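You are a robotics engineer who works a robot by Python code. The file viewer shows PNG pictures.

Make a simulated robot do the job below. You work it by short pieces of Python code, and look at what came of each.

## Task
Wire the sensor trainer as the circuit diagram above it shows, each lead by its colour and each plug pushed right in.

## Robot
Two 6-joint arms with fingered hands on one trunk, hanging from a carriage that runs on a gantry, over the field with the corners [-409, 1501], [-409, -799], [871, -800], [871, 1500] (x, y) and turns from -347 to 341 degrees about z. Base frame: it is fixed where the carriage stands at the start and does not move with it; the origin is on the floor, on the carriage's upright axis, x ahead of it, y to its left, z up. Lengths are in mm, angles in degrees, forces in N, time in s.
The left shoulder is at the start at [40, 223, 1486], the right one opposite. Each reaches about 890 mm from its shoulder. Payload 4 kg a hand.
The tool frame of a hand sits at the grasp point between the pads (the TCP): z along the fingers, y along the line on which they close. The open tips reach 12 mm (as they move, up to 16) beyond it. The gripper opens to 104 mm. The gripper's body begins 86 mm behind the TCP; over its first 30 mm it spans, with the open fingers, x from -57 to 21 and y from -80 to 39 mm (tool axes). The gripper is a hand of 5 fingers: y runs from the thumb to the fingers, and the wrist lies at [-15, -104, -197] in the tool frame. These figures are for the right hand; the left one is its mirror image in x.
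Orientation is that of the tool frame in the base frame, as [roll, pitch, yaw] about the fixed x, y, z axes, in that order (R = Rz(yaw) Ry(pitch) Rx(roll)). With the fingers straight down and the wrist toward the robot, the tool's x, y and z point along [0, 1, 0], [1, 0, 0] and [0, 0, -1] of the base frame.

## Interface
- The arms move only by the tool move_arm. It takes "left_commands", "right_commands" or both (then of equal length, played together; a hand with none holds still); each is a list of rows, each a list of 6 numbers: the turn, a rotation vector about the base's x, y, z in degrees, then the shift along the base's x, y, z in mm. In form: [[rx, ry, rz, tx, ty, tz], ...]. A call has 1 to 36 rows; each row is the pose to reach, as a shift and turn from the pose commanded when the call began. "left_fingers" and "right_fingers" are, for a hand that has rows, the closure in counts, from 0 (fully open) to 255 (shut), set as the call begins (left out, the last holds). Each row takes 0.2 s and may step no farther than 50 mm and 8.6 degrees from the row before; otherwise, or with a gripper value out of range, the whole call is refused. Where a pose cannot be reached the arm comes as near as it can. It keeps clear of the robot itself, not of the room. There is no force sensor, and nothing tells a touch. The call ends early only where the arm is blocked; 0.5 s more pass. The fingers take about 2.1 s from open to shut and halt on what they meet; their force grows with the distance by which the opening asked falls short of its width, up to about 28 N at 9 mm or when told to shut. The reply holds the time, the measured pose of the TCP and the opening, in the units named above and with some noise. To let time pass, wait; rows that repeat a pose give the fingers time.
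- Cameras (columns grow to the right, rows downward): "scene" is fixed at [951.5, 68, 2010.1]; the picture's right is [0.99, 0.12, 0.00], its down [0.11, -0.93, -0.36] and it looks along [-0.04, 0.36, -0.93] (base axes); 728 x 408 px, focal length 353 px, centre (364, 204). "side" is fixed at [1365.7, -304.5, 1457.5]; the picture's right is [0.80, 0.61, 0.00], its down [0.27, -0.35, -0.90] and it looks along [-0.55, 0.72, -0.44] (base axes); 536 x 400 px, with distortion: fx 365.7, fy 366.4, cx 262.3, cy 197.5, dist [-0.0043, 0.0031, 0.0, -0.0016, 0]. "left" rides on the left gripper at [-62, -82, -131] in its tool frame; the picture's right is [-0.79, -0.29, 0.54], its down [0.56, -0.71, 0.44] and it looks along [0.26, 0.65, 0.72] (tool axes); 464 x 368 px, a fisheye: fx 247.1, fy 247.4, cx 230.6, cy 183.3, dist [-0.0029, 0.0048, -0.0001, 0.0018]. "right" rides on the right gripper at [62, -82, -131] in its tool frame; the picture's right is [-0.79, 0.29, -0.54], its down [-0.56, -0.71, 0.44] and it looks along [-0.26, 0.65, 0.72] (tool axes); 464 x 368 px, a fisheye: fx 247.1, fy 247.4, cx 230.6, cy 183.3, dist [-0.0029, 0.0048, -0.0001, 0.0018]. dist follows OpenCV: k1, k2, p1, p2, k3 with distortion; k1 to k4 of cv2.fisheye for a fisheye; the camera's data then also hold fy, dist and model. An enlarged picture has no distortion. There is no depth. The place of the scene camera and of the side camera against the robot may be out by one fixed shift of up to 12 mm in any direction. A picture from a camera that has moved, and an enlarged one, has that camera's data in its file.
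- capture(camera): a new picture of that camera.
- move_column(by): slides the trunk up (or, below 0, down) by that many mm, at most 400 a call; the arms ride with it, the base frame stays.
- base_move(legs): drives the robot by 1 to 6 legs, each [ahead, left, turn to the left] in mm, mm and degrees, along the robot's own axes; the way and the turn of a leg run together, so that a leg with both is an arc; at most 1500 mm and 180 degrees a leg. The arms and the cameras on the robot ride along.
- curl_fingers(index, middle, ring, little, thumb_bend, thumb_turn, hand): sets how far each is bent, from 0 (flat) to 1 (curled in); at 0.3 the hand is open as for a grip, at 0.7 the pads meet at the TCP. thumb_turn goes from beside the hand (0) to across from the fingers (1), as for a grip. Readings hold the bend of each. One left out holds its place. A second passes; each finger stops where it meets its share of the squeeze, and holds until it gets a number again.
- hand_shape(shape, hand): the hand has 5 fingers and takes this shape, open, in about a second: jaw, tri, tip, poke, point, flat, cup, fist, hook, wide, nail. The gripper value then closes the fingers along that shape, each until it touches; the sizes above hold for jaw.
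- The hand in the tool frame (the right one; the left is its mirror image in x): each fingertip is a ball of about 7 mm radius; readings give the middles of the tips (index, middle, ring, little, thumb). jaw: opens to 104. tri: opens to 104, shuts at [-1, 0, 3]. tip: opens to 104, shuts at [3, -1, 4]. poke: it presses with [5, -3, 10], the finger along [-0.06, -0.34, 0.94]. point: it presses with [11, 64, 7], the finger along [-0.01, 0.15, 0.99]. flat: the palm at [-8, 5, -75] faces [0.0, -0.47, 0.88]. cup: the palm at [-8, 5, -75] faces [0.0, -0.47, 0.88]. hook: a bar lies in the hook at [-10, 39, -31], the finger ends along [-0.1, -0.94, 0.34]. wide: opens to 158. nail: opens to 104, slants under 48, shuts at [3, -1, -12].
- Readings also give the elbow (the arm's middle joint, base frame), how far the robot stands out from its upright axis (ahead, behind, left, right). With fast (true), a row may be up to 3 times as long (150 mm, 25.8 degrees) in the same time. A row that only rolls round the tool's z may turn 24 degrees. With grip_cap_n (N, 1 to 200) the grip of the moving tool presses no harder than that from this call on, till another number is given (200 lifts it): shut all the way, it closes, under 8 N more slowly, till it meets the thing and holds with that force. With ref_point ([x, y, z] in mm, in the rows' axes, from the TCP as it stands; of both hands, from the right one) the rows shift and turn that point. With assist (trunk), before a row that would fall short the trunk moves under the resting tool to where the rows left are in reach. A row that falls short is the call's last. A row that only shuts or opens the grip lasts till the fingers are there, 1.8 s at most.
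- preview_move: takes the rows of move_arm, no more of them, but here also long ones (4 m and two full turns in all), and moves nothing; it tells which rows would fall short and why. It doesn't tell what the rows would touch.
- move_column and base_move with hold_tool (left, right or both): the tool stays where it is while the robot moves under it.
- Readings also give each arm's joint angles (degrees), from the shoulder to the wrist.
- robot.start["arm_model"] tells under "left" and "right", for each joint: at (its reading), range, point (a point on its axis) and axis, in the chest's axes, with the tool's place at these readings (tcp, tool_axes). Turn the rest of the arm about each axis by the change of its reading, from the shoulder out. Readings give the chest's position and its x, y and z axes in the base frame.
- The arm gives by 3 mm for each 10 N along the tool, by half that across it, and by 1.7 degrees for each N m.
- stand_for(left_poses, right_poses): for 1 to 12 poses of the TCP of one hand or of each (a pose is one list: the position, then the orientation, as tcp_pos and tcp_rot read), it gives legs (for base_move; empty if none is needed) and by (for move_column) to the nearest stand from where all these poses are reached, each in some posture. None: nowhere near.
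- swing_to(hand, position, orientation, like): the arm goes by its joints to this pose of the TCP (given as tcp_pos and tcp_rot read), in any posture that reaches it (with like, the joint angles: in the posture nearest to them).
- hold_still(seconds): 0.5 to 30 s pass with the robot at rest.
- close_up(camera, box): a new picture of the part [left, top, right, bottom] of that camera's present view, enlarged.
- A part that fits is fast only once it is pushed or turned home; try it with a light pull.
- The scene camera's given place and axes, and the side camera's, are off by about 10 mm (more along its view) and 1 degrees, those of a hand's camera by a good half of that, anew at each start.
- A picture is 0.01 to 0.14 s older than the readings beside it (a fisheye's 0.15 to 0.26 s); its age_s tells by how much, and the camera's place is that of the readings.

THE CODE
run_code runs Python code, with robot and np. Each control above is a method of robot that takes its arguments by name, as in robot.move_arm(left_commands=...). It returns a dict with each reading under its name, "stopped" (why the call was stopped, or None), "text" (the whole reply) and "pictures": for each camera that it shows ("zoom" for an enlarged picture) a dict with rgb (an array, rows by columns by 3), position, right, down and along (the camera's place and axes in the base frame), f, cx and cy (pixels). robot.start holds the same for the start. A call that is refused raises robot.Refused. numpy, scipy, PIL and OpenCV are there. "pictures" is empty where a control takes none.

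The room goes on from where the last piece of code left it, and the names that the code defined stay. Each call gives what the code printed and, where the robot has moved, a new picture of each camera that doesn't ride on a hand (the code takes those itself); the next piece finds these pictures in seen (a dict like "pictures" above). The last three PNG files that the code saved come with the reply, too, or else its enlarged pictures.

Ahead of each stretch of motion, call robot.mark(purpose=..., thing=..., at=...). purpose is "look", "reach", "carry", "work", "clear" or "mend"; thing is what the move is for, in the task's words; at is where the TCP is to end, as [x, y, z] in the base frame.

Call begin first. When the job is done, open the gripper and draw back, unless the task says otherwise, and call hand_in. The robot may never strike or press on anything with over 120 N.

Request:
begin()

```text
The code runs in /workdir/runs/start0.
time: 0.0
left_tcp_pos: [283.6, 347.9, 981.4]
left_tcp_rot: [180.0, 0.0, 90.0]
left_grip_width: 103.5
left_shape: jaw
left_bend: [0.3, 0.3, 0.3, 0.3, 0.3, 0.98]
left_fingertips: [[-11.1, 57.6, 2.9], [9.9, 58.3, 4.0], [30.7, 58.6, -0.2], [55.4, 55.7, -18.8], [-0.4, -58.2, 2.7]]
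left_joint angles: [-39.4, 25.7, 0.0, 125.8, 7.8, -48.4, 19.9]
left_elbow: [-131.3, 373.6, 1228.1]
right_tcp_pos: [623.5, -19.6, 979.9]
right_tcp_rot: [180.0, 0.0, 90.0]
right_grip_width: 103.6
right_shape: jaw
right_bend: [0.3, 0.3, 0.3, 0.3, 0.3, 0.98]
right_fingertips: [[10.9, 57.9, 2.9], [-11.3, 58.8, 4.4], [-31.1, 59.3, -0.3], [-54.8, 54.6, -17.8], [0.0, -59.1, 1.6]]
right_joint angles: [26.9, -14.5, 0.0, 64.3, 162.5, 55.1, -172.4]
right_elbow: [218.5, -135.4, 1205.0]
trunk travel left (down, up): [-659.0, 141.0]
robot x, y, heading: [-3.3, -2.7, -0.0]
stands out: [698.0, 205.0, 442.0, 291.0]
chest position: [0.2, -0.1, 1485.5]
chest axes: [[1.0, 0.0, 0.0], [0.0, 1.0, 0.0], [0.0, 0.0, 1.0]]
at 0 s; pictures: scene, side
```

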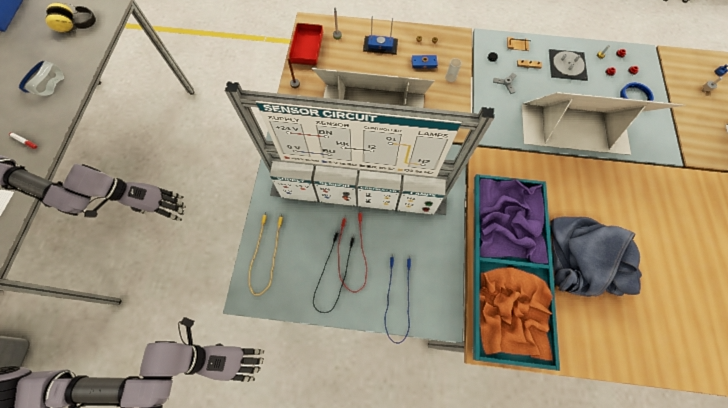

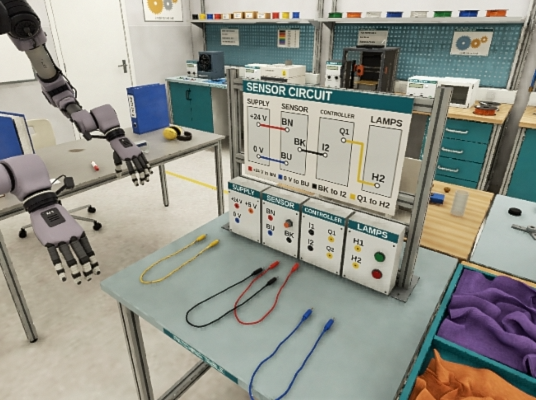

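```python
import json
print(robot.start.keys())
print(robot.start["arm_model"])
for k,v in robot.start["pictures"].items():
    print(k,{a:b for a,b in v.items() if a!='rgb'})
from PIL import Image
def save(p,name,scale=1):
    im=Image.fromarray(np.asarray(p['rgb']).astype(np.uint8))
    if scale!=1: im=im.resize((int(im.width*scale),int(im.height*scale)),Image.LANCZOS)
    im.save(name)
r=robot.close_up(camera="side",box=[220,70,430,210]); z1=r['pictures']['zoom']; print(z1['rgb'].shape,{a:b for a,b in z1.items() if a!='rgb'})
r=robot.close_up(camera="side",box=[220,170,410,300]); z2=r['pictures']['zoom']
r=robot.close_up(camera="scene",box=[230,150,470,350]); z3=r['pictures']['zoom']
save(z1,'a.png');save(z2,'b.png');save(z3,'c.png')
```

```text
dict_keys(['stopped', 'text', 'time', 'left_tcp_pos', 'left_tcp_rot', 'left_grip_width', 'left_shape', 'left_bend', 'left_fingertips', 'left_joint angles', 'left_elbow', 'right_tcp_pos', 'right_tcp_rot', 'right_grip_width', 'right_shape', 'right_bend', 'right_fingertips', 'right_joint angles', 'right_elbow', 'trunk travel left (down, up)', 'robot x, y, heading', 'stands out', 'chest position', 'chest axes', 'pictures', 'arm_model'])
{'left': {'at': [-39.37, 25.66, 0.0, 125.75, 7.79, -48.36, 19.86], 'range': [[-66.0, 170.0], [-23.0, 147.0], [0.0, 0.0], [2.0, 144.0], [-164.0, 164.0], [-115.0, 115.0], [-172.0, 172.0]], 'point': [[40.0, 152.3, 0.0], [40.0, 223.0, 0.0], [-19.0, 267.7, -71.9], [-133.3, 372.0, -259.0], [-38.7, 357.6, -298.0], [180.2, 363.4, -307.8], [213.3, 363.4, -351.7]], 'axis': [[0.0, -1.0, 0.0], [0.7731, 0.0, -0.6343], [0.0, 0.0, 0.0], [-0.2747, -0.9014, -0.3348], [-0.9615, 0.253, 0.1076], [-0.2705, -0.9407, -0.2048], [-0.6019, -0.0008, 0.7985]], 'slides': [False, False, False, False, False, False, False], 'tcp':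 [284.7, 348.5, -505.0], 'tool_axes': [[-0.0008, 1.0, 0.0003], [1.0, 0.0008, 0.0002], [0.0002, 0.0003, -1.0]]}, 'right': {'at': [26.87, -14.51, 0.0, 64.29, 162.5, 55.11, -172.38], 'range': [[-66.0, 170.0], [-23.0, 147.0], [0.0, 0.0], [2.0, 144.0], [-164.0, 164.0], [-115.0, 115.0], [-172.0, 172.0]], 'point': [[40.0, -152.4, 0.0], [40.0, -223.0, 0.0], [85.2, -197.1, -89.1], [217.6, -136.8, -283.5], [316.0, -119.2, -309.8], [518.0, -34.4, -308.0], [551.1, -34.4, -351.9]], 'axis': [[0.0, -1.0, 0.0], [-0.8921, 0.0, -0.4519], [0.0, 0.0, 0.0], [0.1132, -0.9681, -0.2234], [0.9935, 0.1087, 0.0325], [-0.1058, 0.9912, -0.0798], [0.6019, -0.0001, -0.7986]], 'slides': [False, False, False, False, False, False, False], 'tcp': [622.5, -19.4, -505.2], 'tool_axes': [[0.0001, 1.0, 0.0], [1.0, -0.0001, 0.0001], [0.0001, 0.0, -1.0]]}}
scene {'position': array([ 951.5,   68. , 2010.1]), 'right': array([0.9928, 0.1201, 0.    ]), 'down': array([ 0.112 , -0.9262, -0.36  ]), 'along': array([-0.0432,  0.3574, -0.9329]), 'f': 353.3, 'cx': 364.0, 'cy': 204.0, 'age_s': 0.1}
right {'position': array([ 540.3,   41.1, 1113.3]), 'right': array([ 0.2879, -0.7892,  0.5425]), 'down': array([-0.7055, -0.5578, -0.4372]), 'along': array([ 0.6476, -0.2568, -0.7174]), 'f': 247.1, 'cx': 230.6, 'cy': 183.3, 'fy': 247.4, 'dist': array([-0.0029,  0.0048, -0.0001,  0.0018]), 'model': 'fisheye', 'age_s': 0.172}
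left {'position': array([ 203.5,  286.5, 1112.3]), 'right': array([-0.289 , -0.7884, -0.5431]), 'down': array([-0.7069,  0.5583, -0.4342]), 'along': array([ 0.6455,  0.2584, -0.7187]), 'f': 247.1, 'cx': 230.6, 'cy': 183.3, 'fy': 247.4, 'dist': array([-0.0029,  0.0048, -0.0001,  0.0018]), 'model': 'fisheye', 'age_s': 0.201}
side {'position': array([1365.7, -304.5, 1457.5]), 'right': array([0.7954, 0.6061, 0.    ]), 'down': array([ 0.2652, -0.348 , -0.8992]), 'along': array([-0.545 ,  0.7153, -0.4375]), 'f': 365.7, 'cx': 262.3, 'cy': 197.5, 'fy': 366.4, 'dist': array([-0.0043,  0.0031,  0.    , -0.0016,  0.    ]), 'model': 'radial', 'age_s': 0.117}
(396, 536, 3) {'position': array([1365.7, -304.5, 1457.5]), 'right': array([0.7954, 0.6061, 0.    ]), 'down': array([ 0.2652, -0.348 , -0.8992]), 'along': array([-0.545 ,  0.7153, -0.4375]), 'f': 930.6, 'cx': 107.6, 'cy': 344.2, 'age_s': 0.117}
at 0 s; pictures: a.png, b.png, c.png
```

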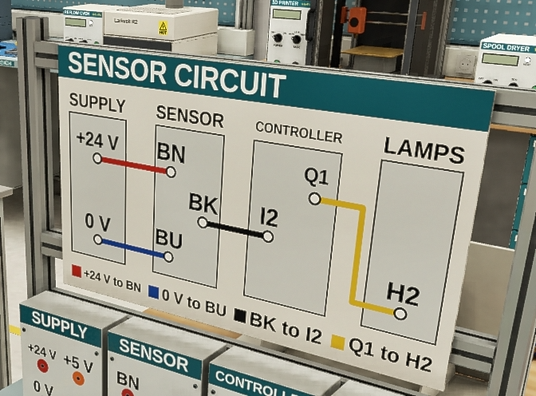

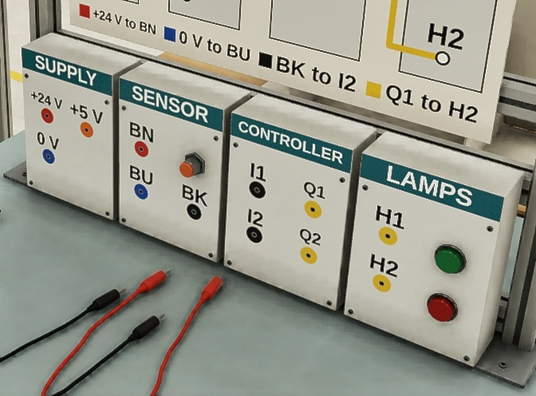

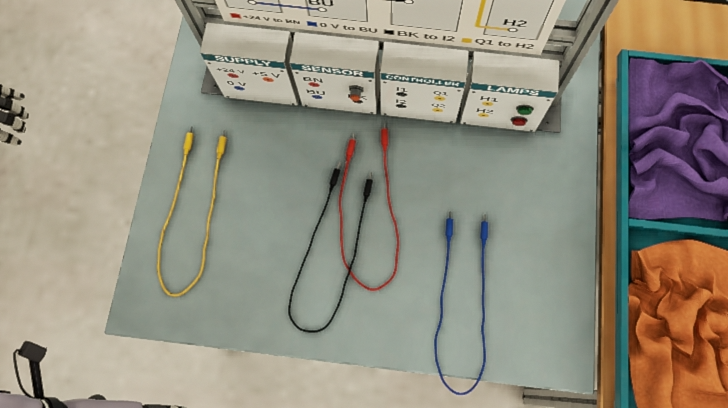

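```python
Z={}
def cu(name,cam,box,scale=1):
    r=robot.close_up(camera=cam,box=box); p=r['pictures']['zoom']; Z[name]=p; save(p,name+'.png',scale)
    print(name,p['rgb'].shape,p['f'],p['cx'],p['cy'])
    return p
cu('sc1','scene',[325,195,385,255])
cu('sc2','scene',[255,165,355,230])
cu('sc3','scene',[345,170,445,230])
```

```text
sc1 (408, 728, 3) 2402.7 425.2 61.2
sc2 (408, 728, 3) 2217.9 734.3 244.8
sc3 (408, 728, 3) 2402.7 153.2 231.2
at 0 s; pictures: sc1.png, sc2.png, sc3.png
```

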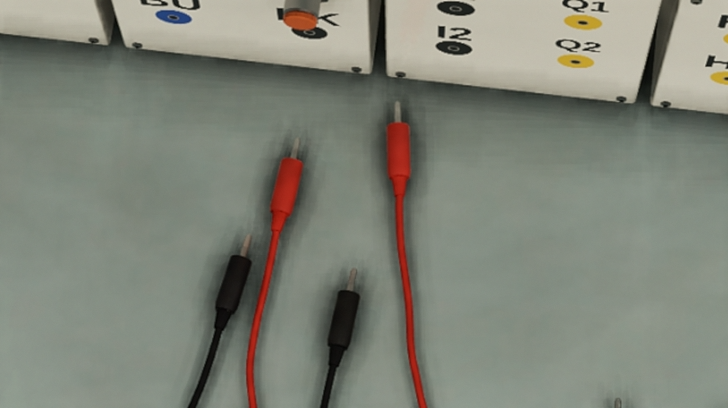

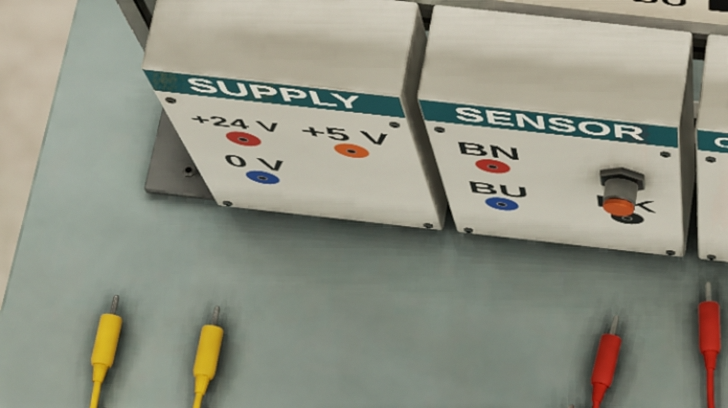

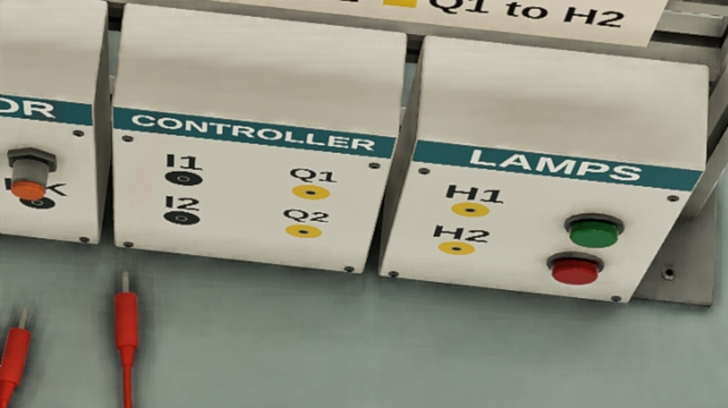

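```python
cu('sd1','side',[225,180,315,250])
cu('sd2','side',[300,205,400,285])
cu('sd3','side',[235,245,345,340])
```

```text
sd1 (396, 536, 3) 2070.3 224.1 98.7
sd2 (396, 536, 3) 1808.4 -166.8 -37.1
sd3 (396, 536, 3) 1521.9 151.9 -197.4
at 0 s; pictures: sd1.png, sd2.png, sd3.png
```

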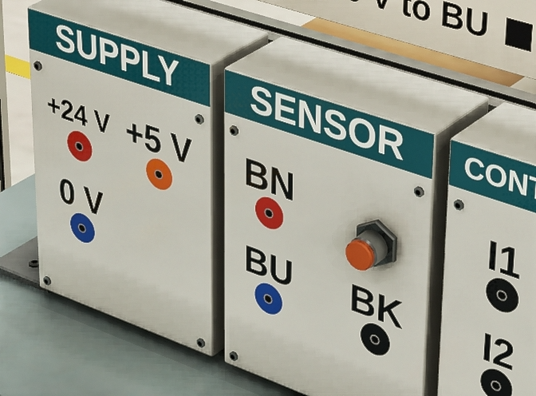

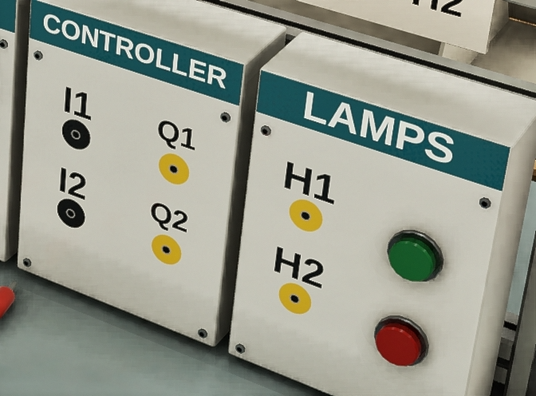

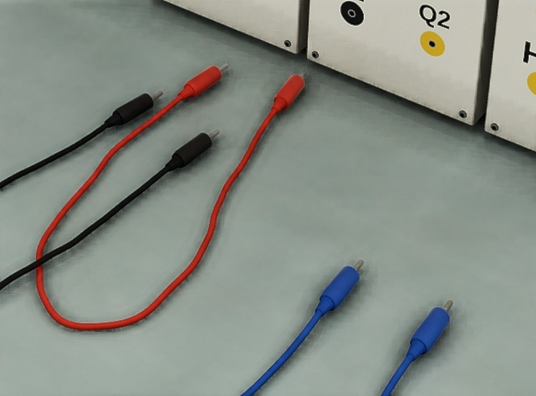

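```python
import cv2
def ray(p,u,v):
    if p.get('model')=='fisheye':
        K=np.array([[p['f'],0,p['cx']],[0,p['fy'],p['cy']],[0,0,1]])
        x,y=cv2.fisheye.undistortPoints(np.array([[[u,v]]],float),K,np.array(p['dist'],float))[0,0]
    elif p.get('model')=='radial':
        K=np.array([[p['f'],0,p['cx']],[0,p['fy'],p['cy']],[0,0,1]])
        x,y=cv2.undistortPoints(np.array([[[u,v]]],float),K,np.array(p['dist'],float))[0,0]
    else:
        x=(u-p['cx'])/p['f']; y=(v-p['cy'])/p.get('fy',p['f'])
    d=np.array(p['along'])+x*np.array(p['right'])+y*np.array(p['down'])
    return np.array(p['position'],float),d/np.linalg.norm(d)
def proj(p,X):
    d=np.array(X,float)-p['position']; c=np.array([d@p['right'],d@p['down'],d@p['along']])
    if p.get('model')=='fisheye':
        K=np.array([[p['f'],0,p['cx']],[0,p['fy'],p['cy']],[0,0,1]])
        return cv2.fisheye.projectPoints(c.reshape(1,1,3),np.zeros(3),np.zeros(3),K,np.array(p['dist'],float))[0].ravel()
    return np.array([p['cx']+p['f']*c[0]/c[2],p['cy']+p.get('fy',p['f'])*c[1]/c[2]])
def tri(*rays):
    A=np.zeros((3,3));b=np.zeros(3)
    for o,d in rays:
        M=np.eye(3)-np.outer(d,d);A+=M;b+=M@o
    X=np.linalg.solve(A,b)
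    return X,[float(np.linalg.norm(np.cross(X-o,d))) for o,d in rays]
def onz(p,u,v,z):
    o,d=ray(p,u,v); return o+d*(z-o[2])/d[2]
np.set_printoptions(precision=1,suppress=True)
obs={'24':[('sc2',243,139),('sd1',79.5,146)],'5':[('sc2',352,151),('sd1',159,174.5)],'0':[('sc2',262.5,177.5),('sd1',82,228)],
'BN':[('sc2',492.5,166.5),('sd1',269,213)],'BU':[('sc2',502,204),('sd1',268,299)],'BK':[('sc2',627.5,217),('sd1',375,339.5)],
'I1':[('sc3',183,178.5),('sd2',76,134.5)],'I2':[('sc3',182,218),('sd2',71,213)],'Q1':[('sc3',311,192.5),('sd2',174,169)],'Q2':[('sc3',303.5,231.5),('sd2',166,249.5)],
'H1':[('sc3',470.5,210.5),('sd2',305.5,215.5)],'H2':[('sc3',456.5,248.5),('sd2',294.5,298.5)],
'red1tip':[('sc1',297.5,139),('sd3',228,65)],'red1f':[('sc1',292,161),('sd3',217,71)],'red1b':[('sc1',283,210),('sd3',191,88)],
'red2f':[('sc1',398.5,124),('sd3',298,79)],'red2b':[('sc1',400,175),('sd3',283,100)],
'bk1tip':[('sc1',249,235),('sd3',162,92)],'bk2tip':[('sc1',354,269),('sd3',219,131)],
'scr1':[('sc2',227,204),('sd1',47,281)],'scr2':[('sc2',427,226),('sd1',201,343)],'scr3':[('sc3',394,274),('sd2',240,348)]}
P0={}
for k,o in obs.items():
    X,e=tri(*[ray(Z[n],u,v) for n,u,v in o]); P0[k]=X; print(k,X,np.round(e,1))
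cu('sc4','scene',[245,200,305,240])
cu('sc5','scene',[370,245,430,285])
cu('sd4','side',[165,220,235,272])
```

```text
24 [621.  529.1 883.6] [0.3 0.3]
5 [682.5 529.2 883.8] [0.2 0.2]
0 [620.1 530.  825.9] [0.5 0.5]
BN [761.7 529.5 884.4] [0.5 0.5]
BU [761.1 530.6 826.6] [0.3 0.3]
BK [834.3 531.6 826.6] [0.8 0.8]
I1 [912.3 530.4 884.9] [1.7 1.7]
I2 [912.2 531.2 827.8] [1.6 1.6]
Q1 [977.7 530.6 885.3] [2.1 2.1]
Q2 [977.1 531.6 827.7] [2.1 2.1]
H1 [1059.   530.7  885.7] [2.8 2.8]
H2 [1058.7  532.1  827.9] [2.8 2.8]
red1tip [831.2 490.6 769.4] [1.3 1.3]
red1f [830.3 477.2 771.2] [1.4 1.4]
red1b [828.6 447.9 772.1] [0.3 0.3]
red2f [885.1 504.9 772. ] [1.3 1.3]
red2b [889.8 476.1 772. ] [1.7 1.7]
bk1tip [812.5 432.6 770.2] [0.8 0.8]
bk2tip [871.5 421.2 769.3] [1.3 1.3]
scr1 [588.6 529.9 776.4] [0.3 0.3]
scr2 [710.9 530.8 776.8] [0.6 0.6]
scr3 [1030.   532.1  779. ] [2.5 2.5]
sc4 (408, 728, 3) 3604.1 1271.8 40.8
sc5 (408, 728, 3) 3604.1 -3.2 -418.2
sd4 (396, 536, 3) 2790.0 742.6 -171.5
at 0 s; pictures: sc4.png, sc5.png, sd4.png
```

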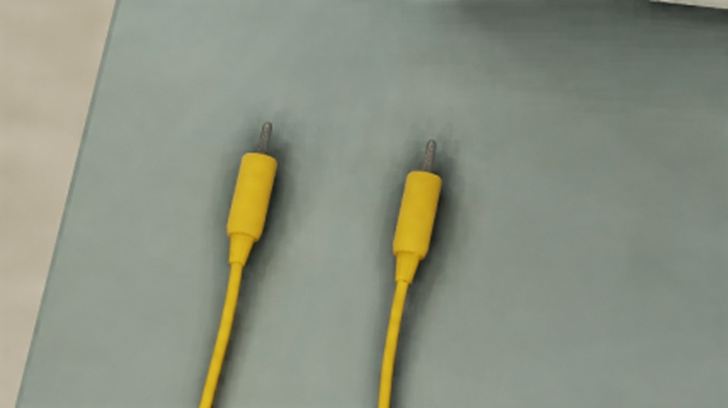

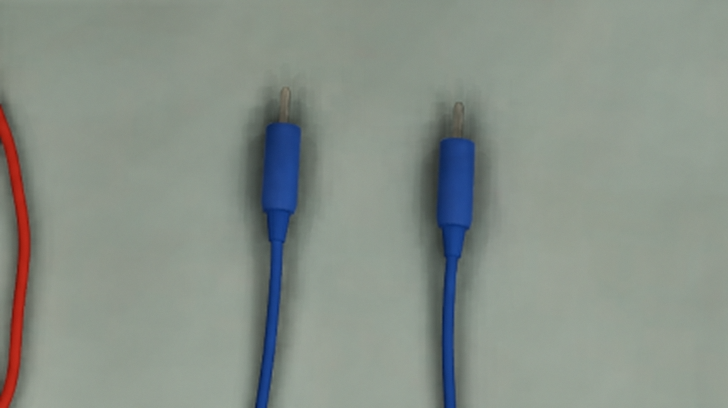

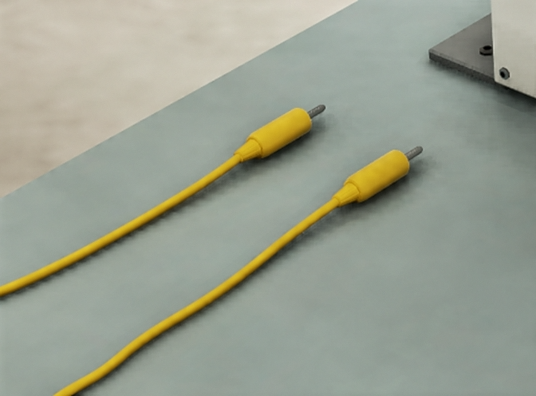

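```python
cu('h1','scene',[160,310,280,400])
cu('h2','side',[0,150,130,300])
r=robot.capture(camera='right'); Z['r0']=r['pictures']['right']; save(Z['r0'],'r0.png',2)
print(r['text'])
```

```text
h1 (408, 728, 3) 1601.8 1016.8 -480.5
h2 (396, 536, 3) 966.9 731.1 125.2
taken
at 0 s; pictures: h1.png, h2.png, r0.png
```

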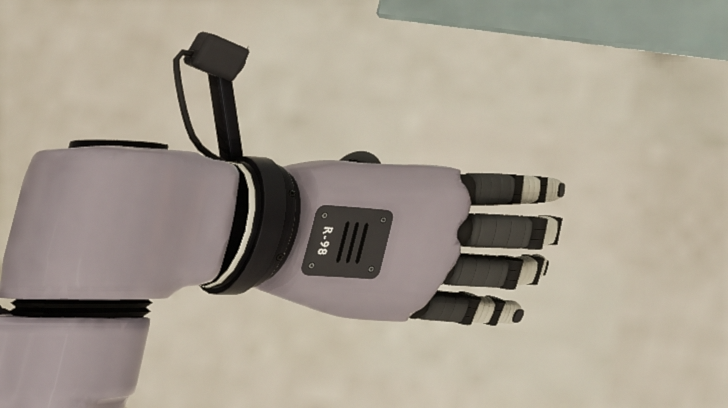

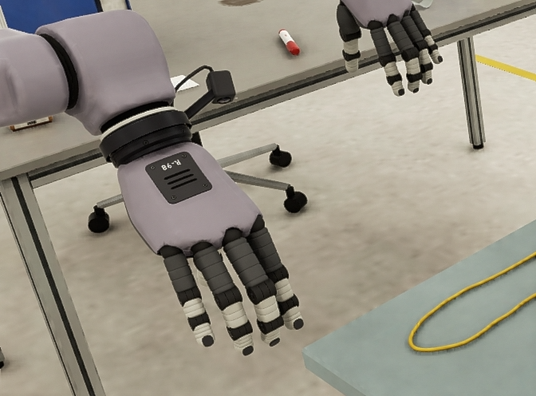

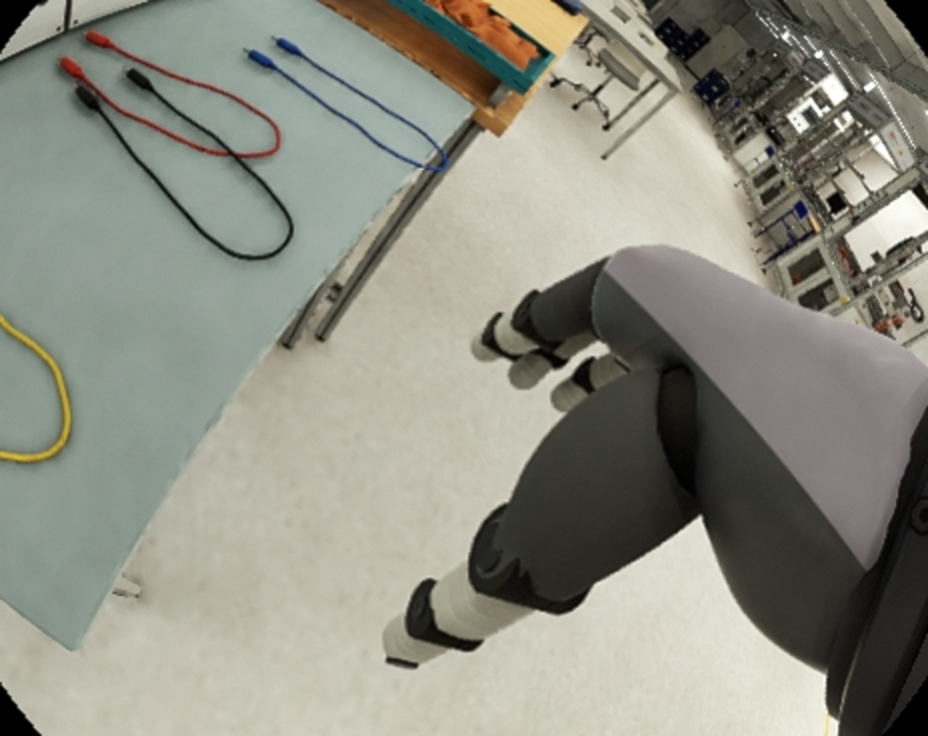

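```python
cu('sc6','scene',[215,70,505,235])
cu('sd5','side',[215,55,455,305])
```

```text
sc6 (408, 728, 3) 873.7 373.9 331.3
sd5 (396, 536, 3) 578.2 152.2 225.5
at 0 s; pictures: sc6.png, sd5.png
```

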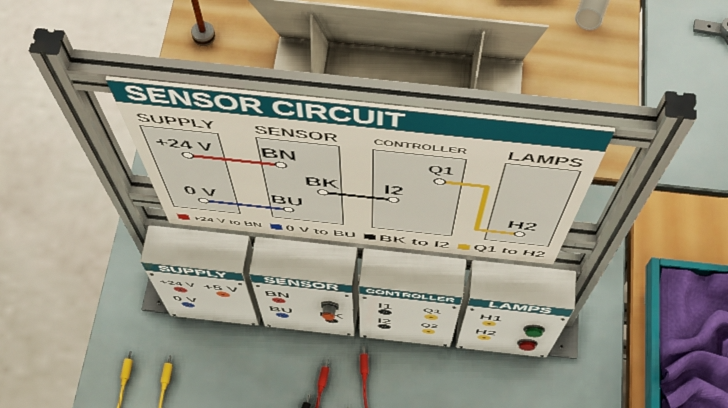

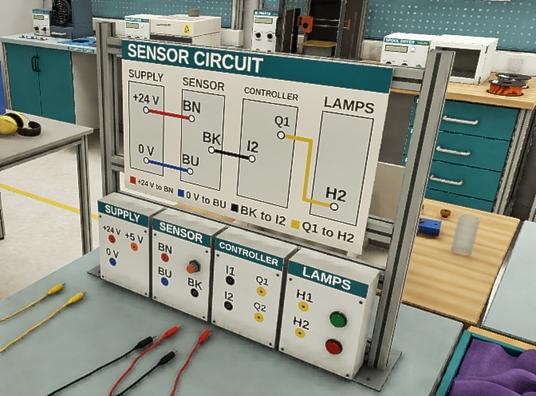

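```python
Z['scene']=robot.start['pictures']['scene'];Z['side']=robot.start['pictures']['side']
obs2={'boardTL':[('sc6',106,77),('sd5',121.5,39)],'boardTR':[('sc6',615,130),('sd5',392,66)],'boardBR':[('sc6',554,263),('sd5',360,256)],
'd24':[('sc6',188,155),('sd5',146,110)],'dH2':[('sc6',518.5,233.5),('sd5',334,206.5)],
'modTL':[('sc2',144,69),('sd1',28,10)],'modTR':[('sc2',401,97),('sd1',210,65)],'modTRb':[('sc2',417,4),('sd1',268,39)],
'postL':[('sc6',47,42),('sd5',106,22)],'postR':[('sc6',680,105),('sd5',440,51)],
'tblcorner':[('scene',224,313),('side',100,283)],
'sensor':[('sc2',619,209),('sd1',358,254)],
'y1tip':[('sc4',268,123),('sd4',324,107)],'y2tip':[('sc4',432,141),('sd4',421,149)],
'y1b':[('sc4',236,264),('sd4',238,156)],'y2b':[('sc4',403,282),('sd4',337,200)],
'b1tip':[('sc5',286,88),('sd3',361,261)],'b2tip':[('sc5',459,102),('sd3',450,301)],
'b1b':[('sc5',277,241),('sd3',318,312)],'b2b':[('sc5',452,257),('sd3',410,357)],
'r1b':[('sc1',277,230),('sd3',180,97)],'r2b':[('sc1',399.5,196),('sd3',274,110)],'r2tip':[('sc1',397.5,102),('sd3',303,73)],
'k1b':[('sc1',219,330),('sd3',106,124)],'k2b':[('sc1',333,367),('sd3',168,167)]}
for k,o in obs2.items():
    X,e=tri(*[ray(Z[n],u,v) for n,u,v in o]); P0[k]=X; print(k,X,np.round(e,1))
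from scipy.spatial.transform import Rotation as Rot
def Rtool(tilt,yaw=0,roll=0):
    R0=Rot.from_euler('xyz',[180,0,90],degrees=True)
    return Rot.from_euler('z',yaw,degrees=True)*Rot.from_euler('y',roll,degrees=True)*Rot.from_euler('x',tilt,degrees=True)*R0
print(Rtool(30).as_matrix())
def pose(p,R): return [float(x) for x in p]+[float(x) for x in R.as_euler('xyz',degrees=True)]
poses=[pose(p,Rtool(28)) for p in [(620,505,884),(620,505,826),(1058,505,826),(977,505,884),(560,440,775),(1000,370,775),(1050,370,775),(560,400,900),(1050,370,900)]]
r=robot.stand_for(right_poses=poses);print(r['text'])
```

```text
boardTL [ 621.9  577.  1294.4] [1.4 1.4]
boardTR [1125.1  574.2 1299.7] [2.4 2.4]
boardBR [1126.   583.7  985.6] [1.8 1.8]
d24 [ 679.3  577.  1165.6] [0.4 0.4]
dH2 [1069.6  580.7 1062.2] [3.2 3.2]
modTL [584.9 528.6 963.9] [1. 1.]
modTR [721.7 528.3 966.4] [0.4 0.4]
modTRb [719.9 585.2 961.5] [0. 0.]
postL [ 568.1  592.9 1320. ] [0.3 0.3]
postR [1179.9  592.8 1323.2] [2.9 2.9]
tblcorner [467.2  93.2 759.2] [4.4 4.4]
sensor [835.5 509.7 892.7] [0.6 0.6]
y1tip [532.4 467.  768.2] [0.9 0.9]
y2tip [593.7 467.4 768.4] [0.6 0.6]
y1b [533.  412.  769.4] [1.1 1.1]
y2b [594.6 412.8 769.9] [0.7 0.7]
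b1tip [1018.8  368.1  769.4] [1.8 1.8]
b2tip [1079.8  370.7  769.3] [2.3 2.3]
b1b [1020.3  314.1  769.2] [1.5 1.5]
b2b [1081.5  316.6  768.2] [2.4 2.4]
r1b [826.6 437.  769.5] [0.2 0.2]
r2b [890.5 464.3 770.5] [1.1 1.1]
r2tip [882.2 518.3 768.6] [0.5 0.5]
k1b [804.  378.2 770.5] [0.1 0.1]
k2b [867.4 366.2 770.9] [1.1 1.1]
[[ 0.   1.   0. ]
 [ 0.9 -0.   0.5]
 [ 0.5  0.  -0.9]]
legs: None
by: None
at 0 s; pictures: scene, side
```

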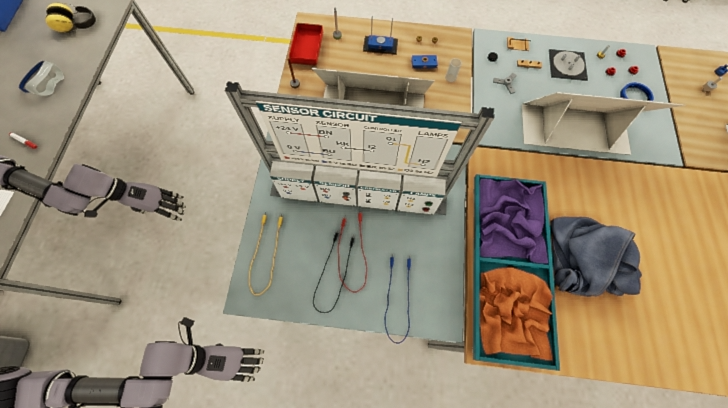

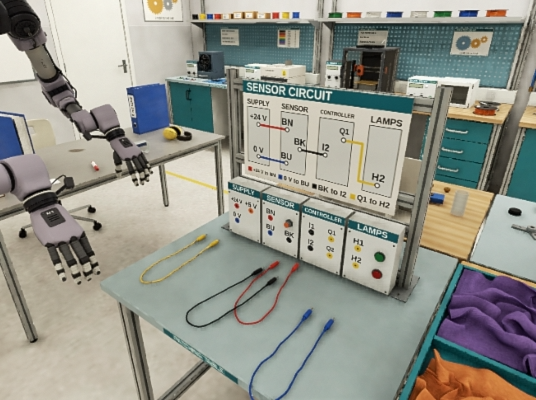

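```python
from scipy.optimize import least_squares
AM=robot.start['arm_model']
IDX=[0,1,3,4,5,6]
def fk(q,hand='right',pts=False):
    m=AM[hand]; R=np.eye(3); t=np.zeros(3); P=[]
    for j,i in enumerate(IDX):
        a=np.array(m['axis'][i]);a=a/np.linalg.norm(a);p=np.array(m['point'][i])
        P.append(R@p+t)
        Rj=Rot.from_rotvec(a*np.radians(q[j]-m['at'][i])).as_matrix()
        t=R@(p-Rj@p)+t; R=R@Rj
    T=np.array(m['tool_axes']).T
    out=(R@np.array(m['tcp'])+t, R@T)
    return out+(np.array(P),) if pts else out
def lims(hand): 
    r=np.array(AM[hand]['range'])[IDX]; return r[:,0],r[:,1]
def to_chest(p,R,st):
    Rz=Rot.from_euler('z',st[2],degrees=True).as_matrix()
    return Rz.T@(np.array(p,float)-[st[0],st[1],st[3]]),Rz.T@R
def ik(p,R,q0,hand='right'):
    lo,hi=lims(hand)
    def f(q):
        pp,RR=fk(q,hand)
        return np.r_[pp-p,300*Rot.from_matrix(RR@R.T).as_rotvec()]
    s=least_squares(f,np.clip(q0,lo+1e-3,hi-1e-3),bounds=(lo,hi),max_nfev=60)
    return s.x,np.linalg.norm(s.fun)
qR0=np.array(AM['right']['at'])[IDX]; qL0=np.array(AM['left']['at'])[IDX]
print(fk(qR0)[0])
rng=np.random.default_rng(0)
def allik(p,R,hand='right',n=25):
    lo,hi=lims(hand);out=[]
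    for i in range(n):
        q,e=ik(p,R,rng.uniform(lo,hi),hand)
        if e<0.5 and not any(np.abs(q-o).max()<2 for o in out): out.append(q)
    return out
import time
t=time.time()
print('start',allik(*fk(qR0)))
for st in [(250,550,0,1300),(350,300,30,1300),(450,100,60,1300),(700,-50,90,1300)]:
    p,R=to_chest((800,505,830),Rtool(28).as_matrix(),st)
    print(st,allik(p,R))
print(time.time()-t)
```

```text
[ 622.5  -19.4 -505.2]
start []
(250, 550, 0, 1300) [array([ 11.1, -20.3,  90.4,   4.6, -63.4,   5.9])]
(350, 300, 30, 1300) []
(450, 100, 60, 1300) [array([  -0.9,  -20. ,  104.5,  141. ,   61.2, -112.7])]
(700, -50, 90, 1300) []
9.954977989196777
at 0 s; pictures: none, as the robot has not moved
```

```python
def rodr(a,th):
    K=np.array([[0,-a[2],a[1]],[a[2],0,-a[0]],[-a[1],a[0],0]])
    return np.eye(3)+np.sin(th)[:,None,None]*K+(1-np.cos(th))[:,None,None]*(K@K)
def fkb(Q,hand='right'):
    m=AM[hand];n=len(Q);R=np.tile(np.eye(3),(n,1,1));t=np.zeros((n,3));P=[];A=[]
    for j,i in enumerate(IDX):
        a=np.array(m['axis'][i]);a=a/np.linalg.norm(a);p=np.array(m['point'][i])
        P.append(R@p+t);A.append(R@a)
        Rj=rodr(a,np.radians(Q[:,j]-m['at'][i]))
        t=np.einsum('nij,nj->ni',R,p-Rj@p)+t;R=R@Rj
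    T=Rot.from_matrix(np.array(m['tool_axes']).T).as_matrix()
    return R@np.array(m['tcp'])+t,R@T,np.stack(P,1),np.stack(A,1)
def ikb(Pt,Rt,Q0,hand='right',it=40):
    lo,hi=lims(hand);Q=Q0.copy()
    for k in range(it):
        p,R,P,A=fkb(Q,hand)
        e=np.c_[Pt-p,300*Rot.from_matrix(Rt@R.transpose(0,2,1)).as_rotvec()]
        J=np.concatenate([np.cross(A,p[:,None]-P),300*A],2).transpose(0,2,1)
        dq=np.linalg.solve(J.transpose(0,2,1)@J+100*np.eye(6),np.einsum('nij,ni->nj',J,e)[...,None])[...,0]
        dq=np.degrees(dq);dq*=np.minimum(1,20/np.abs(dq).max(1,keepdims=True).clip(1e-9))
        Q=np.clip(Q+dq,lo,hi)
    return Q,np.linalg.norm(e,axis=1),np.linalg.svd(J,compute_uv=False)[:,-1]
lo,hi=lims('right')
work=np.array([(620,505,884),(620,505,826),(1058,505,826),(977,505,884),(532,440,772),(1080,340,772),(830,400,772),(885,485,772),(560,400,900),(1050,340,900)],float)
def evalstand(sts,pts,R,seed):
    Pt=[];Rt=[]
    for st in sts:
        for p in pts:
            a,b=to_chest(p,R,st);Pt.append(a);Rt.append(b)
    Pt=np.array(Pt);Rt=np.array(Rt)
    Q,e,s=ikb(Pt,Rt,np.tile(seed,(len(Pt),1)).astype(float))
    mg=np.minimum(Q-lo,hi-Q).min(1); mg[e>1]=-e[e>1]
    return Q.reshape(len(sts),len(pts),6),mg.reshape(len(sts),-1),s.reshape(len(sts),-1)
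import itertools
t=time.time()
for seed in [np.array([10,0,90,5,-60,5]),np.array([10,0,90,150,60,-130])]:
  for h in [-15,0,15,30,45,60]:
    sts=[(x,y,h,z) for x in range(50,560,100) for y in range(100,900,80) for z in (1250,1330,1410)]
    Q,mg,s=evalstand(sts,work,Rtool(28).as_matrix(),seed)
    i=np.argmax(mg.min(1)); print(seed[3],sts[i],mg[i],s[i].min().round())
print(time.time()-t)
```

```text
5 (450, 660, -15, 1330) [ -1.3   9.7   6.8   2.6  12.3 -37.8  24.4   9.5  -2.5  23.9] 27.0
5 (450, 580, 0, 1410) [-38.3   1.6  12.9   8.3  11.1 -23.8  24.7  12.7   0.1  31.5] 23.0
5 (350, 580, 15, 1330) [-31.3   2.1  28.4  27.2   6.9  -7.2  39.9  26.6 -23.5  50.6] 13.0
5 (250, 500, 30, 1330) [ -7.6   4.4  31.2  38.3   9.7 -39.9  44.7  34.6   0.   58.5] 9.0
5 (250, 420, 45, 1330) [-43.3   0.5  47.3  49.1   0.   -1.3  43.6  40.5  -8.5  65.1] 0.0
5 (250, 340, 60, 1410) [  5.2  10.4  27.3  53.7  11.9 -32.7  43.2  42.1   1.9  50.5] 13.0
150 (450, 420, -15, 1410) [-275.9 -217.2 -121.9 -176.4  -71.5  -83.1 -210.9 -134.4 -253.4 -224.6] 2.0
150 (250, 420, 0, 1410) [-160.4 -133.  -256.9 -200.3 -220.3 -239.4 -246.  -160.1 -232.4 -263. ] 1.0
150 (350, 260, 15, 1410) [-239.3 -183.7 -203.1  -54.5 -129.5 -242.1 -147.7    7.7 -226.4 -237.9] 1.0
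150 (250, 180, 30, 1330) [-203.7 -142.9 -202.4  -96.3 -128.9 -255.4  -91.2   -1.9 -187.  -240.4] 0.0
150 (50, 500, 45, 1410) [-201.2 -204.7 -191.3  -73.7  -96.1 -211.9  -20.3  -50.9  -19.4 -182.5] 1.0
150 (450, 260, 60, 1410) [-162.9 -122.8 -112.9  -79.2 -192.6 -163.9   12.5    7.2 -180.4 -136.5] 6.0
11.143005847930908
at 0 s; pictures: none, as the robot has not moved
```

```python
t=time.time()
for seed in [np.array([10,10,80,-40,-70,60]),np.array([10,10,80,135,70,-115])]:
  for h in [45,60,75,90,105]:
    sts=[(x,y,h,z) for x in range(200,800,75) for y in range(-250,450,75) for z in (1300,1380,1460)]
    Q,mg,s=evalstand(sts,work,Rtool(28).as_matrix(),seed)
    i=np.argmax(mg.min(1)); print(seed[3],sts[i],mg[i],s[i].min().round())
    if h in(75,90): print(Q[i].round())
print(time.time()-t)
```

```text
-40 (275, 425, 45, 1380) [-36.6   1.7  45.   45.8  14.1 -16.4  42.8  37.   -5.3  63.1] 11.0
-40 (200, 350, 60, 1300) [ 10.8  13.9  48.   57.6   5.3  -1.5  33.9  55.1 -11.9  38.6] 0.0
-40 (200, 125, 75, 1300) [ 13.6  15.3 -24.7  60.3   3.3  -4.4  52.1  49.7 -15.4  51.5] 1.0
[[ -3.  -9. 110. -38. -72.  81.]
 [ -5.  -8. 101. -40. -63.  89.]
 [ 42.  34.  22.  13. -28.  60.]
 [ 19.  37.  66.   9. -51.  80.]
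 [-20. -20. 100. -56. -48.  98.]
 [ 30.  45.  19.  52. -20.  29.]
 [-14.  30.  89. -11. -46. 105.]
 [  7.  27.  68.  -8. -43.  93.]
 [-22. -23. 129. -45. -63.  71.]
 [-14.  65.  74.  33. -33.  93.]]
-40 (275, -25, 90, 1300) [ 17.8  18.6 -22.3  59.6   6.2  42.3  50.5  50.2   1.1 -12.6] 8.0
[[ 10.  -5.  95. -43. -79.  98.]
 [  8.  -4.  86. -44. -71. 106.]
 [ 38.  37.  22.   3. -30.  81.]
 [ 17.  40.  64.   3. -55.  95.]
 [ -3. -17.  85. -60. -63. 115.]
 [  1.  47.  44.  16. -24.  95.]
 [-10.  28.  86. -17. -57. 116.]
 [ 10.  27.  62. -15. -48. 108.]
 [ -7. -22. 114. -56. -75.  91.]
 [-53.  87.  80.  13. -27. 160.]]
-40 (425, -100, 105, 1380) [16.7 17.7 28.4 51.9  8.1 29.2 36.8 39.7  1.7  2.1] 30.0
135 (650, 425, 45, 1460) [-114.3 -148.4  -31.2    0.1 -158.6    0.4   12.2   14.7 -145.9    4.2] 2.0
135 (425, 350, 60, 1460) [ -35.7   -6.5 -153.4  -93.3  -87.   -22.1   19.5    8.2  -65.8  -68.5] 11.0
135 (275, 425, 75, 1460) [  12.1   17.8   38.2  -63.3   15.3 -103.2   23.1   13.6  -59.7   14.6] 11.0
[[-54.  15. 122. 141.  48. -59.]
 [-48.  11. 110. 135.  40. -55.]
 [ -8.  40.  40.  37.  -3.  65.]
 [-39.  62.  78. 164.  21. -42.]
 [-51.  -6.  96. 101.  30. -34.]
 [ -3.  45.   2. 155. -34. -53.]
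 [-43.  35.  79. 129.  23. -20.]
 [-30.  39.  70. 150.  18. -41.]
 [-66.   4. 125. 120.  35. -46.]
 [-51.  60.  66. 103.  12.  35.]]
135 (275, 350, 90, 1460) [ 13.8  19.3 -11.    0.   15.7 -85.   18.5  17.5 -29.5   3.3] 7.0
[[-52.  16. 122. 141.  59. -49.]
 [-47.  11. 109. 136.  52. -46.]
 [-19.  51.  37. 146.  -0. -22.]
 [-52.  64.  80. 164.  29. -13.]
 [-48.  -7.  97. 108.  41. -33.]
 [-26.  35.  22.  19.  19. 103.]
 [-47.  33.  79. 131.  31. -10.]
 [-36.  39.  70. 147.  26. -23.]
 [-66.  -2. 125. 121.  44. -43.]
 [-63.  57.  66. 112.  21.  39.]]
135 (275, 200, 105, 1460) [ 10.6  15.9  -5.6 -70.5  22.4 -53.2  17.1   5.8  11.3   1.4] 0.0
15.189189434051514
at 0 s; pictures: none, as the robot has not moved
```

```python
work=np.array([(620,510,884),(620,510,826),(1058,510,826),(977,510,884),(532,440,772),(1080,340,772),(830,400,772),(885,488,772),(560,420,880),(1050,340,900),(620,450,920),(700,330,900)],float)
best=[]
for h in [90,100,110]:
    sts=[(x,y,h,z) for x in range(380,640,40) for y in range(-200,60,40) for z in (1300,1340,1380,1420)]
    Q,mg,s=evalstand(sts,work,(Rtool(30,yaw=-10)).as_matrix(),np.array([10,10,80,-30,-60,100]))
    for i in np.argsort(-mg.min(1))[:3]: print(sts[i],mg[i].round(),s[i].min().round())
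    i=np.argmax(mg.min(1)); print(Q[i].round())
S=Z['scene']
for uv in [(130,0),(0,310),(224,313),(463,342),(260,165)]: print(uv,onz(S,*uv,763))
Z['z3']=z3
for nm,pl in {'blue':[(448,243),(445,280),(440,320),(436,350),(442,380),(460,393),(477,384),(484,360),(483,300),(484,245)],'yellow':[(185,160),(175,200),(163,235),(159,265),(164,289),(177,295),(198,280),(206,245),(212,205),(219,163)]}.items():
    X=np.array([onz(z3,*uv,766) for uv in pl]);print(nm,np.linalg.norm(np.diff(X,axis=0),axis=1).sum(),X[:,1].min())
```

```text
(380, -80, 90, 1380) [  7.   9. -53.  42.   2.  31.  30.  23. -39.  48.   3.  10.] 29.0
(380, -120, 90, 1300) [  6.   8. -33.  44. -10.  53.  30.  34. -60.  46.   2.   8.] 30.0
(380, -120, 90, 1340) [  8.   9. -63.  36.   1.  38.  30.  21. -37.  51.   3.  10.] 29.0
[[ 21. -16.  58. -62. -72. 130.]
 [ 24. -14.  43. -64. -66. 142.]
 [ 45.  24.   2. -36. -24. 125.]
 [ 28.  21.  44. -27. -52. 117.]
 [ 17. -21.  37. -76. -66. 156.]
 [ 11.  30.  33. -26. -27. 131.]
 [  5.   7.  61. -44. -54. 134.]
 [ 28.  11.  25. -50. -41. 142.]
 [  5. -23.  73. -74. -72. 130.]
 [ -8.  42.  81.  -5. -58. 124.]
 [ 10. -20.  79. -64. -76. 120.]
 [-10. -13. 101. -56. -72. 114.]]
(380, -40, 100, 1380) [14. 15. 28. 46.  5. 24. 30. 33.  1.  1.  9. 18.] 39.0
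(380, 0, 100, 1420) [13. 15. 24. 40.  6.  8. 23. 26.  1.  5.  8. 17.] 33.0
(420, -120, 100, 1340) [12. 13. 16. 49.  4. 35. 35. 38.  0. 23.  8. 13.] 20.0
[[  9.  -9.  78. -55. -79. 128.]
 [  9.  -8.  66. -56. -73. 137.]
 [ 18.  35.  30. -17. -35. 126.]
 [  3.  36.  69. -11. -62. 126.]
 [  4. -18.  58. -70. -70. 151.]
 [-16.  39.  50. -17. -30. 148.]
 [-12.  16.  76. -35. -60. 142.]
 [  5.  20.  54. -32. -52. 139.]
 [ -5. -22.  88. -69. -76. 129.]
 [-51.  67.  91.   1. -51. 171.]
 [ -1. -14.  95. -59. -82. 120.]
 [-23.  -5. 113. -50. -78. 123.]]
(540, -200, 110, 1300) [14. 15. 41. 36.  3. 27. 31. 35.  3. 10.  9.  9.] 16.0
(500, -120, 110, 1380) [14. 15. 37. 39.  4. 17. 25. 27.  2.  2.  9. 10.] 50.0
(460, -80, 110, 1420) [16. 17. 30. 34.  3.  9. 19. 20.  4.  0. 12. 14.] 46.0
[[ 41.  -9.  44. -53. -88. 140.]
 [ 43.  -8.  28. -53. -80. 150.]
 [ 25.  33.  43. -18. -60. 126.]
 [ 22.  29.  65. -19. -79. 123.]
 [ 46. -17.   9. -59. -78. 169.]
 [-16.  40.  78.  -8. -65. 145.]
 [  8.   8.  74. -39. -80. 136.]
 [ 23.  15.  50. -34. -69. 137.]
 [ 29. -20.  59. -64. -94. 139.]
 [-34.  67. 107.  13. -82. 162.]
 [ 30. -14.  67. -58. -97. 129.]
 [  6. -14.  99. -61. -96. 120.]]
(130, 0) [-365.1 1465.8  763. ]
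(0, 310) [-285.5   15.   763. ]
(224, 313) [471.2  96.7 763. ]
(463, 342) [1275.3  102.   763. ]
(260, 165) [465.9 660.4 763. ]
blue 516.4043391885313 74.07281080941162
yellow 505.75693480806285 169.95506891339193
at 0 s; pictures: none, as the robot has not moved
```

```python
robot.mark(purpose="reach",thing="blue lead's first plug",at=[1020,338,775])
r=robot.hand_shape(shape='tip',hand='right');print(r['text'])
cu('h2','side',[0,170,130,300])
r=robot.capture(camera='right'); Z['r1']=r['pictures']['right']; save(Z['r1'],'r1.png',2)
```

```text
time: 0.9
left_tcp_pos: [283.6, 347.9, 981.5]
left_tcp_rot: [180.0, 0.0, 90.0]
left_grip_width: 103.5
left_shape: jaw
left_bend: [0.3, 0.3, 0.3, 0.3, 0.3, 0.98]
left_fingertips: [[-11.1, 57.6, 2.9], [9.9, 58.3, 4.0], [30.7, 58.6, -0.2], [55.4, 55.7, -18.8], [-0.4, -58.2, 2.7]]
left_joint angles: [-39.4, 25.7, 0.0, 125.8, 7.8, -48.4, 19.9]
left_elbow: [-131.3, 373.6, 1228.1]
right_tcp_pos: [623.5, -19.7, 980.0]
right_tcp_rot: [180.0, 0.0, 90.0]
right_grip_width: 99.0
right_shape: tip
right_bend: [0.32, 0.9, 0.92, 0.92, 0.3, 0.98]
right_fingertips: [[10.8, 57.2, 3.4], [-9.7, -2.9, -42.8], [-25.8, -9.5, -49.3], [-42.0, -10.0, -54.6], [0.0, -59.1, 1.6]]
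right_joint angles: [26.9, -14.5, 0.0, 64.3, 162.5, 55.1, -172.4]
right_elbow: [218.1, -134.3, 1201.7]
trunk travel left (down, up): [-659.0, 141.0]
robot x, y, heading: [-3.3, -2.7, -0.0]
stands out: [688.0, 205.0, 442.0, 291.0]
chest position: [0.2, -0.1, 1485.5]
chest axes: [[1.0, 0.0, 0.0], [0.0, 1.0, 0.0], [0.0, 0.0, 1.0]]
h2 (396, 536, 3) 1116.0 843.9 83.6
at 1 s; pictures: scene, side, h2.png, r1.png
```

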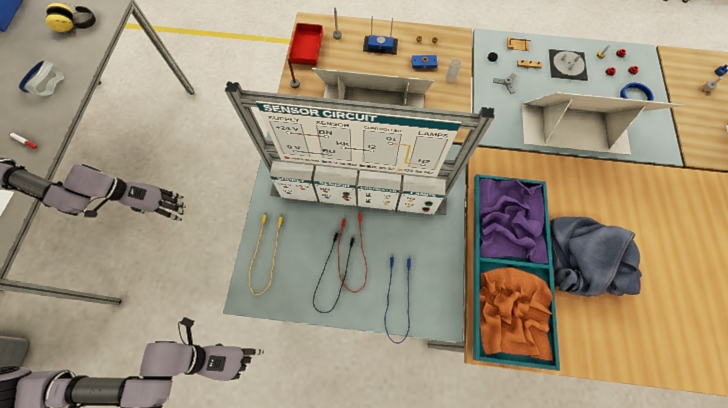

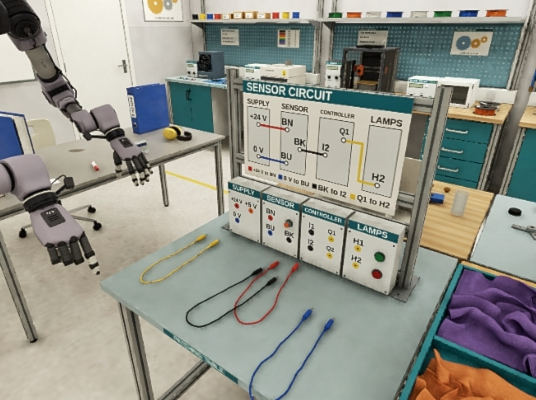

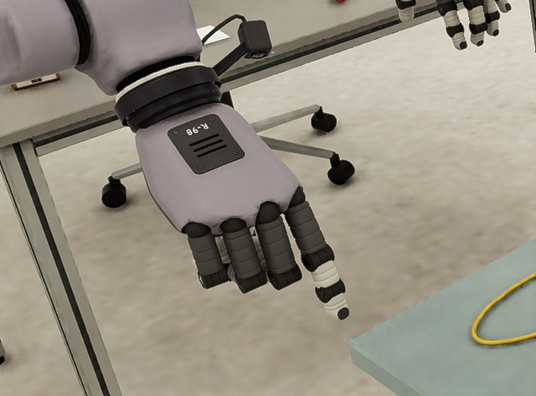

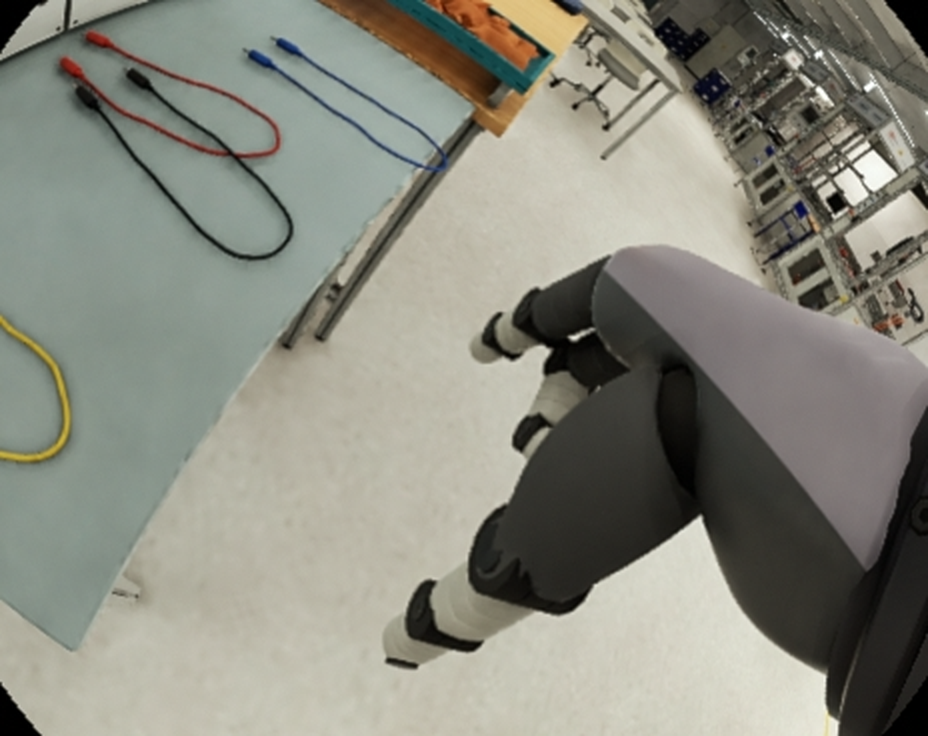

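```python
cu('h3','scene',[190,335,280,390])
cu('h4','side',[30,220,120,287])
```

```text
h3 (408, 728, 3) 2621.1 1320.9 -971.8
h4 (396, 536, 3) 2164.7 1374.8 -133.1
at 1 s; pictures: h3.png, h4.png
```

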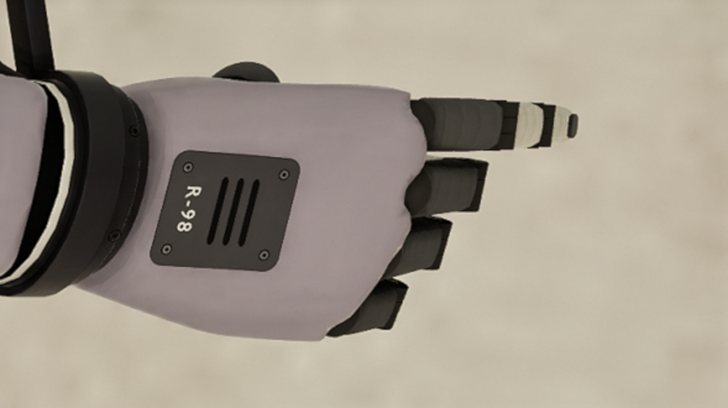

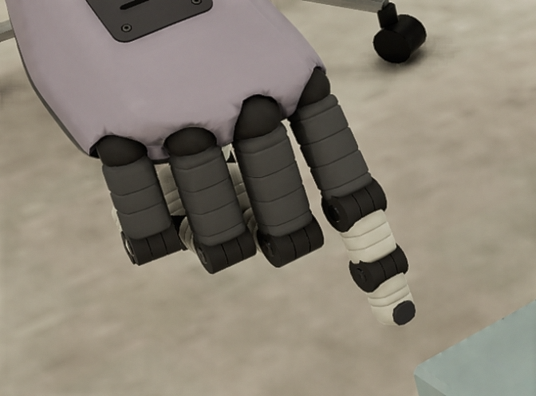

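```python
Rt=Rot.from_euler('xyz',r0rot:=[180,0,90],degrees=True).as_matrix(); pt=np.array([623.5,-19.7,980.0])
o3={'nail':[('h3',573,126),('h4',403,313)],'scrA':[('h3',284,175),('h4',195,1)],'scrB':[('h3',264,256),('h4',126,27)],
'midPIP':[('h3',470,186),('h4',290,239)],'ringPIP':[('h3',432,244),('h4',222,246)],'litPIP':[('h3',392,305),('h4',150,240)],'idxPIP':[('h3',505,125),('h4',353,203)]}
for k,o in o3.items():
    X,e=tri(*[ray(Z[n],u,v) for n,u,v in o]); print(k,Rt.T@(X-pt),np.round(e,1))
print(proj(Z['h3'],pt+Rt@[10.8,57.2,3.4]),proj(Z['h4'],pt+Rt@[10.8,57.2,3.4]))
```

```text
nail [21.3 52.3 31.5] [3.4 3.4]
scrA [  2.2  -7.1 -91.6] [3.9 3.9]
scrB [-22.1  -7.  -92. ] [3.9 3.9]
midPIP [-1.1 29.1 -5.2] [4.2 4.2]
ringPIP [-21.   21.5 -10.2] [4.5 4.5]
litPIP [-40.8  15.7 -21.5] [4.9 4.9]
idxPIP [ 20.3  38.9 -13.5] [4.7 4.7]
[552.3 169.5] [379.3 269.5]
at 1 s; pictures: none, as the robot has not moved
```

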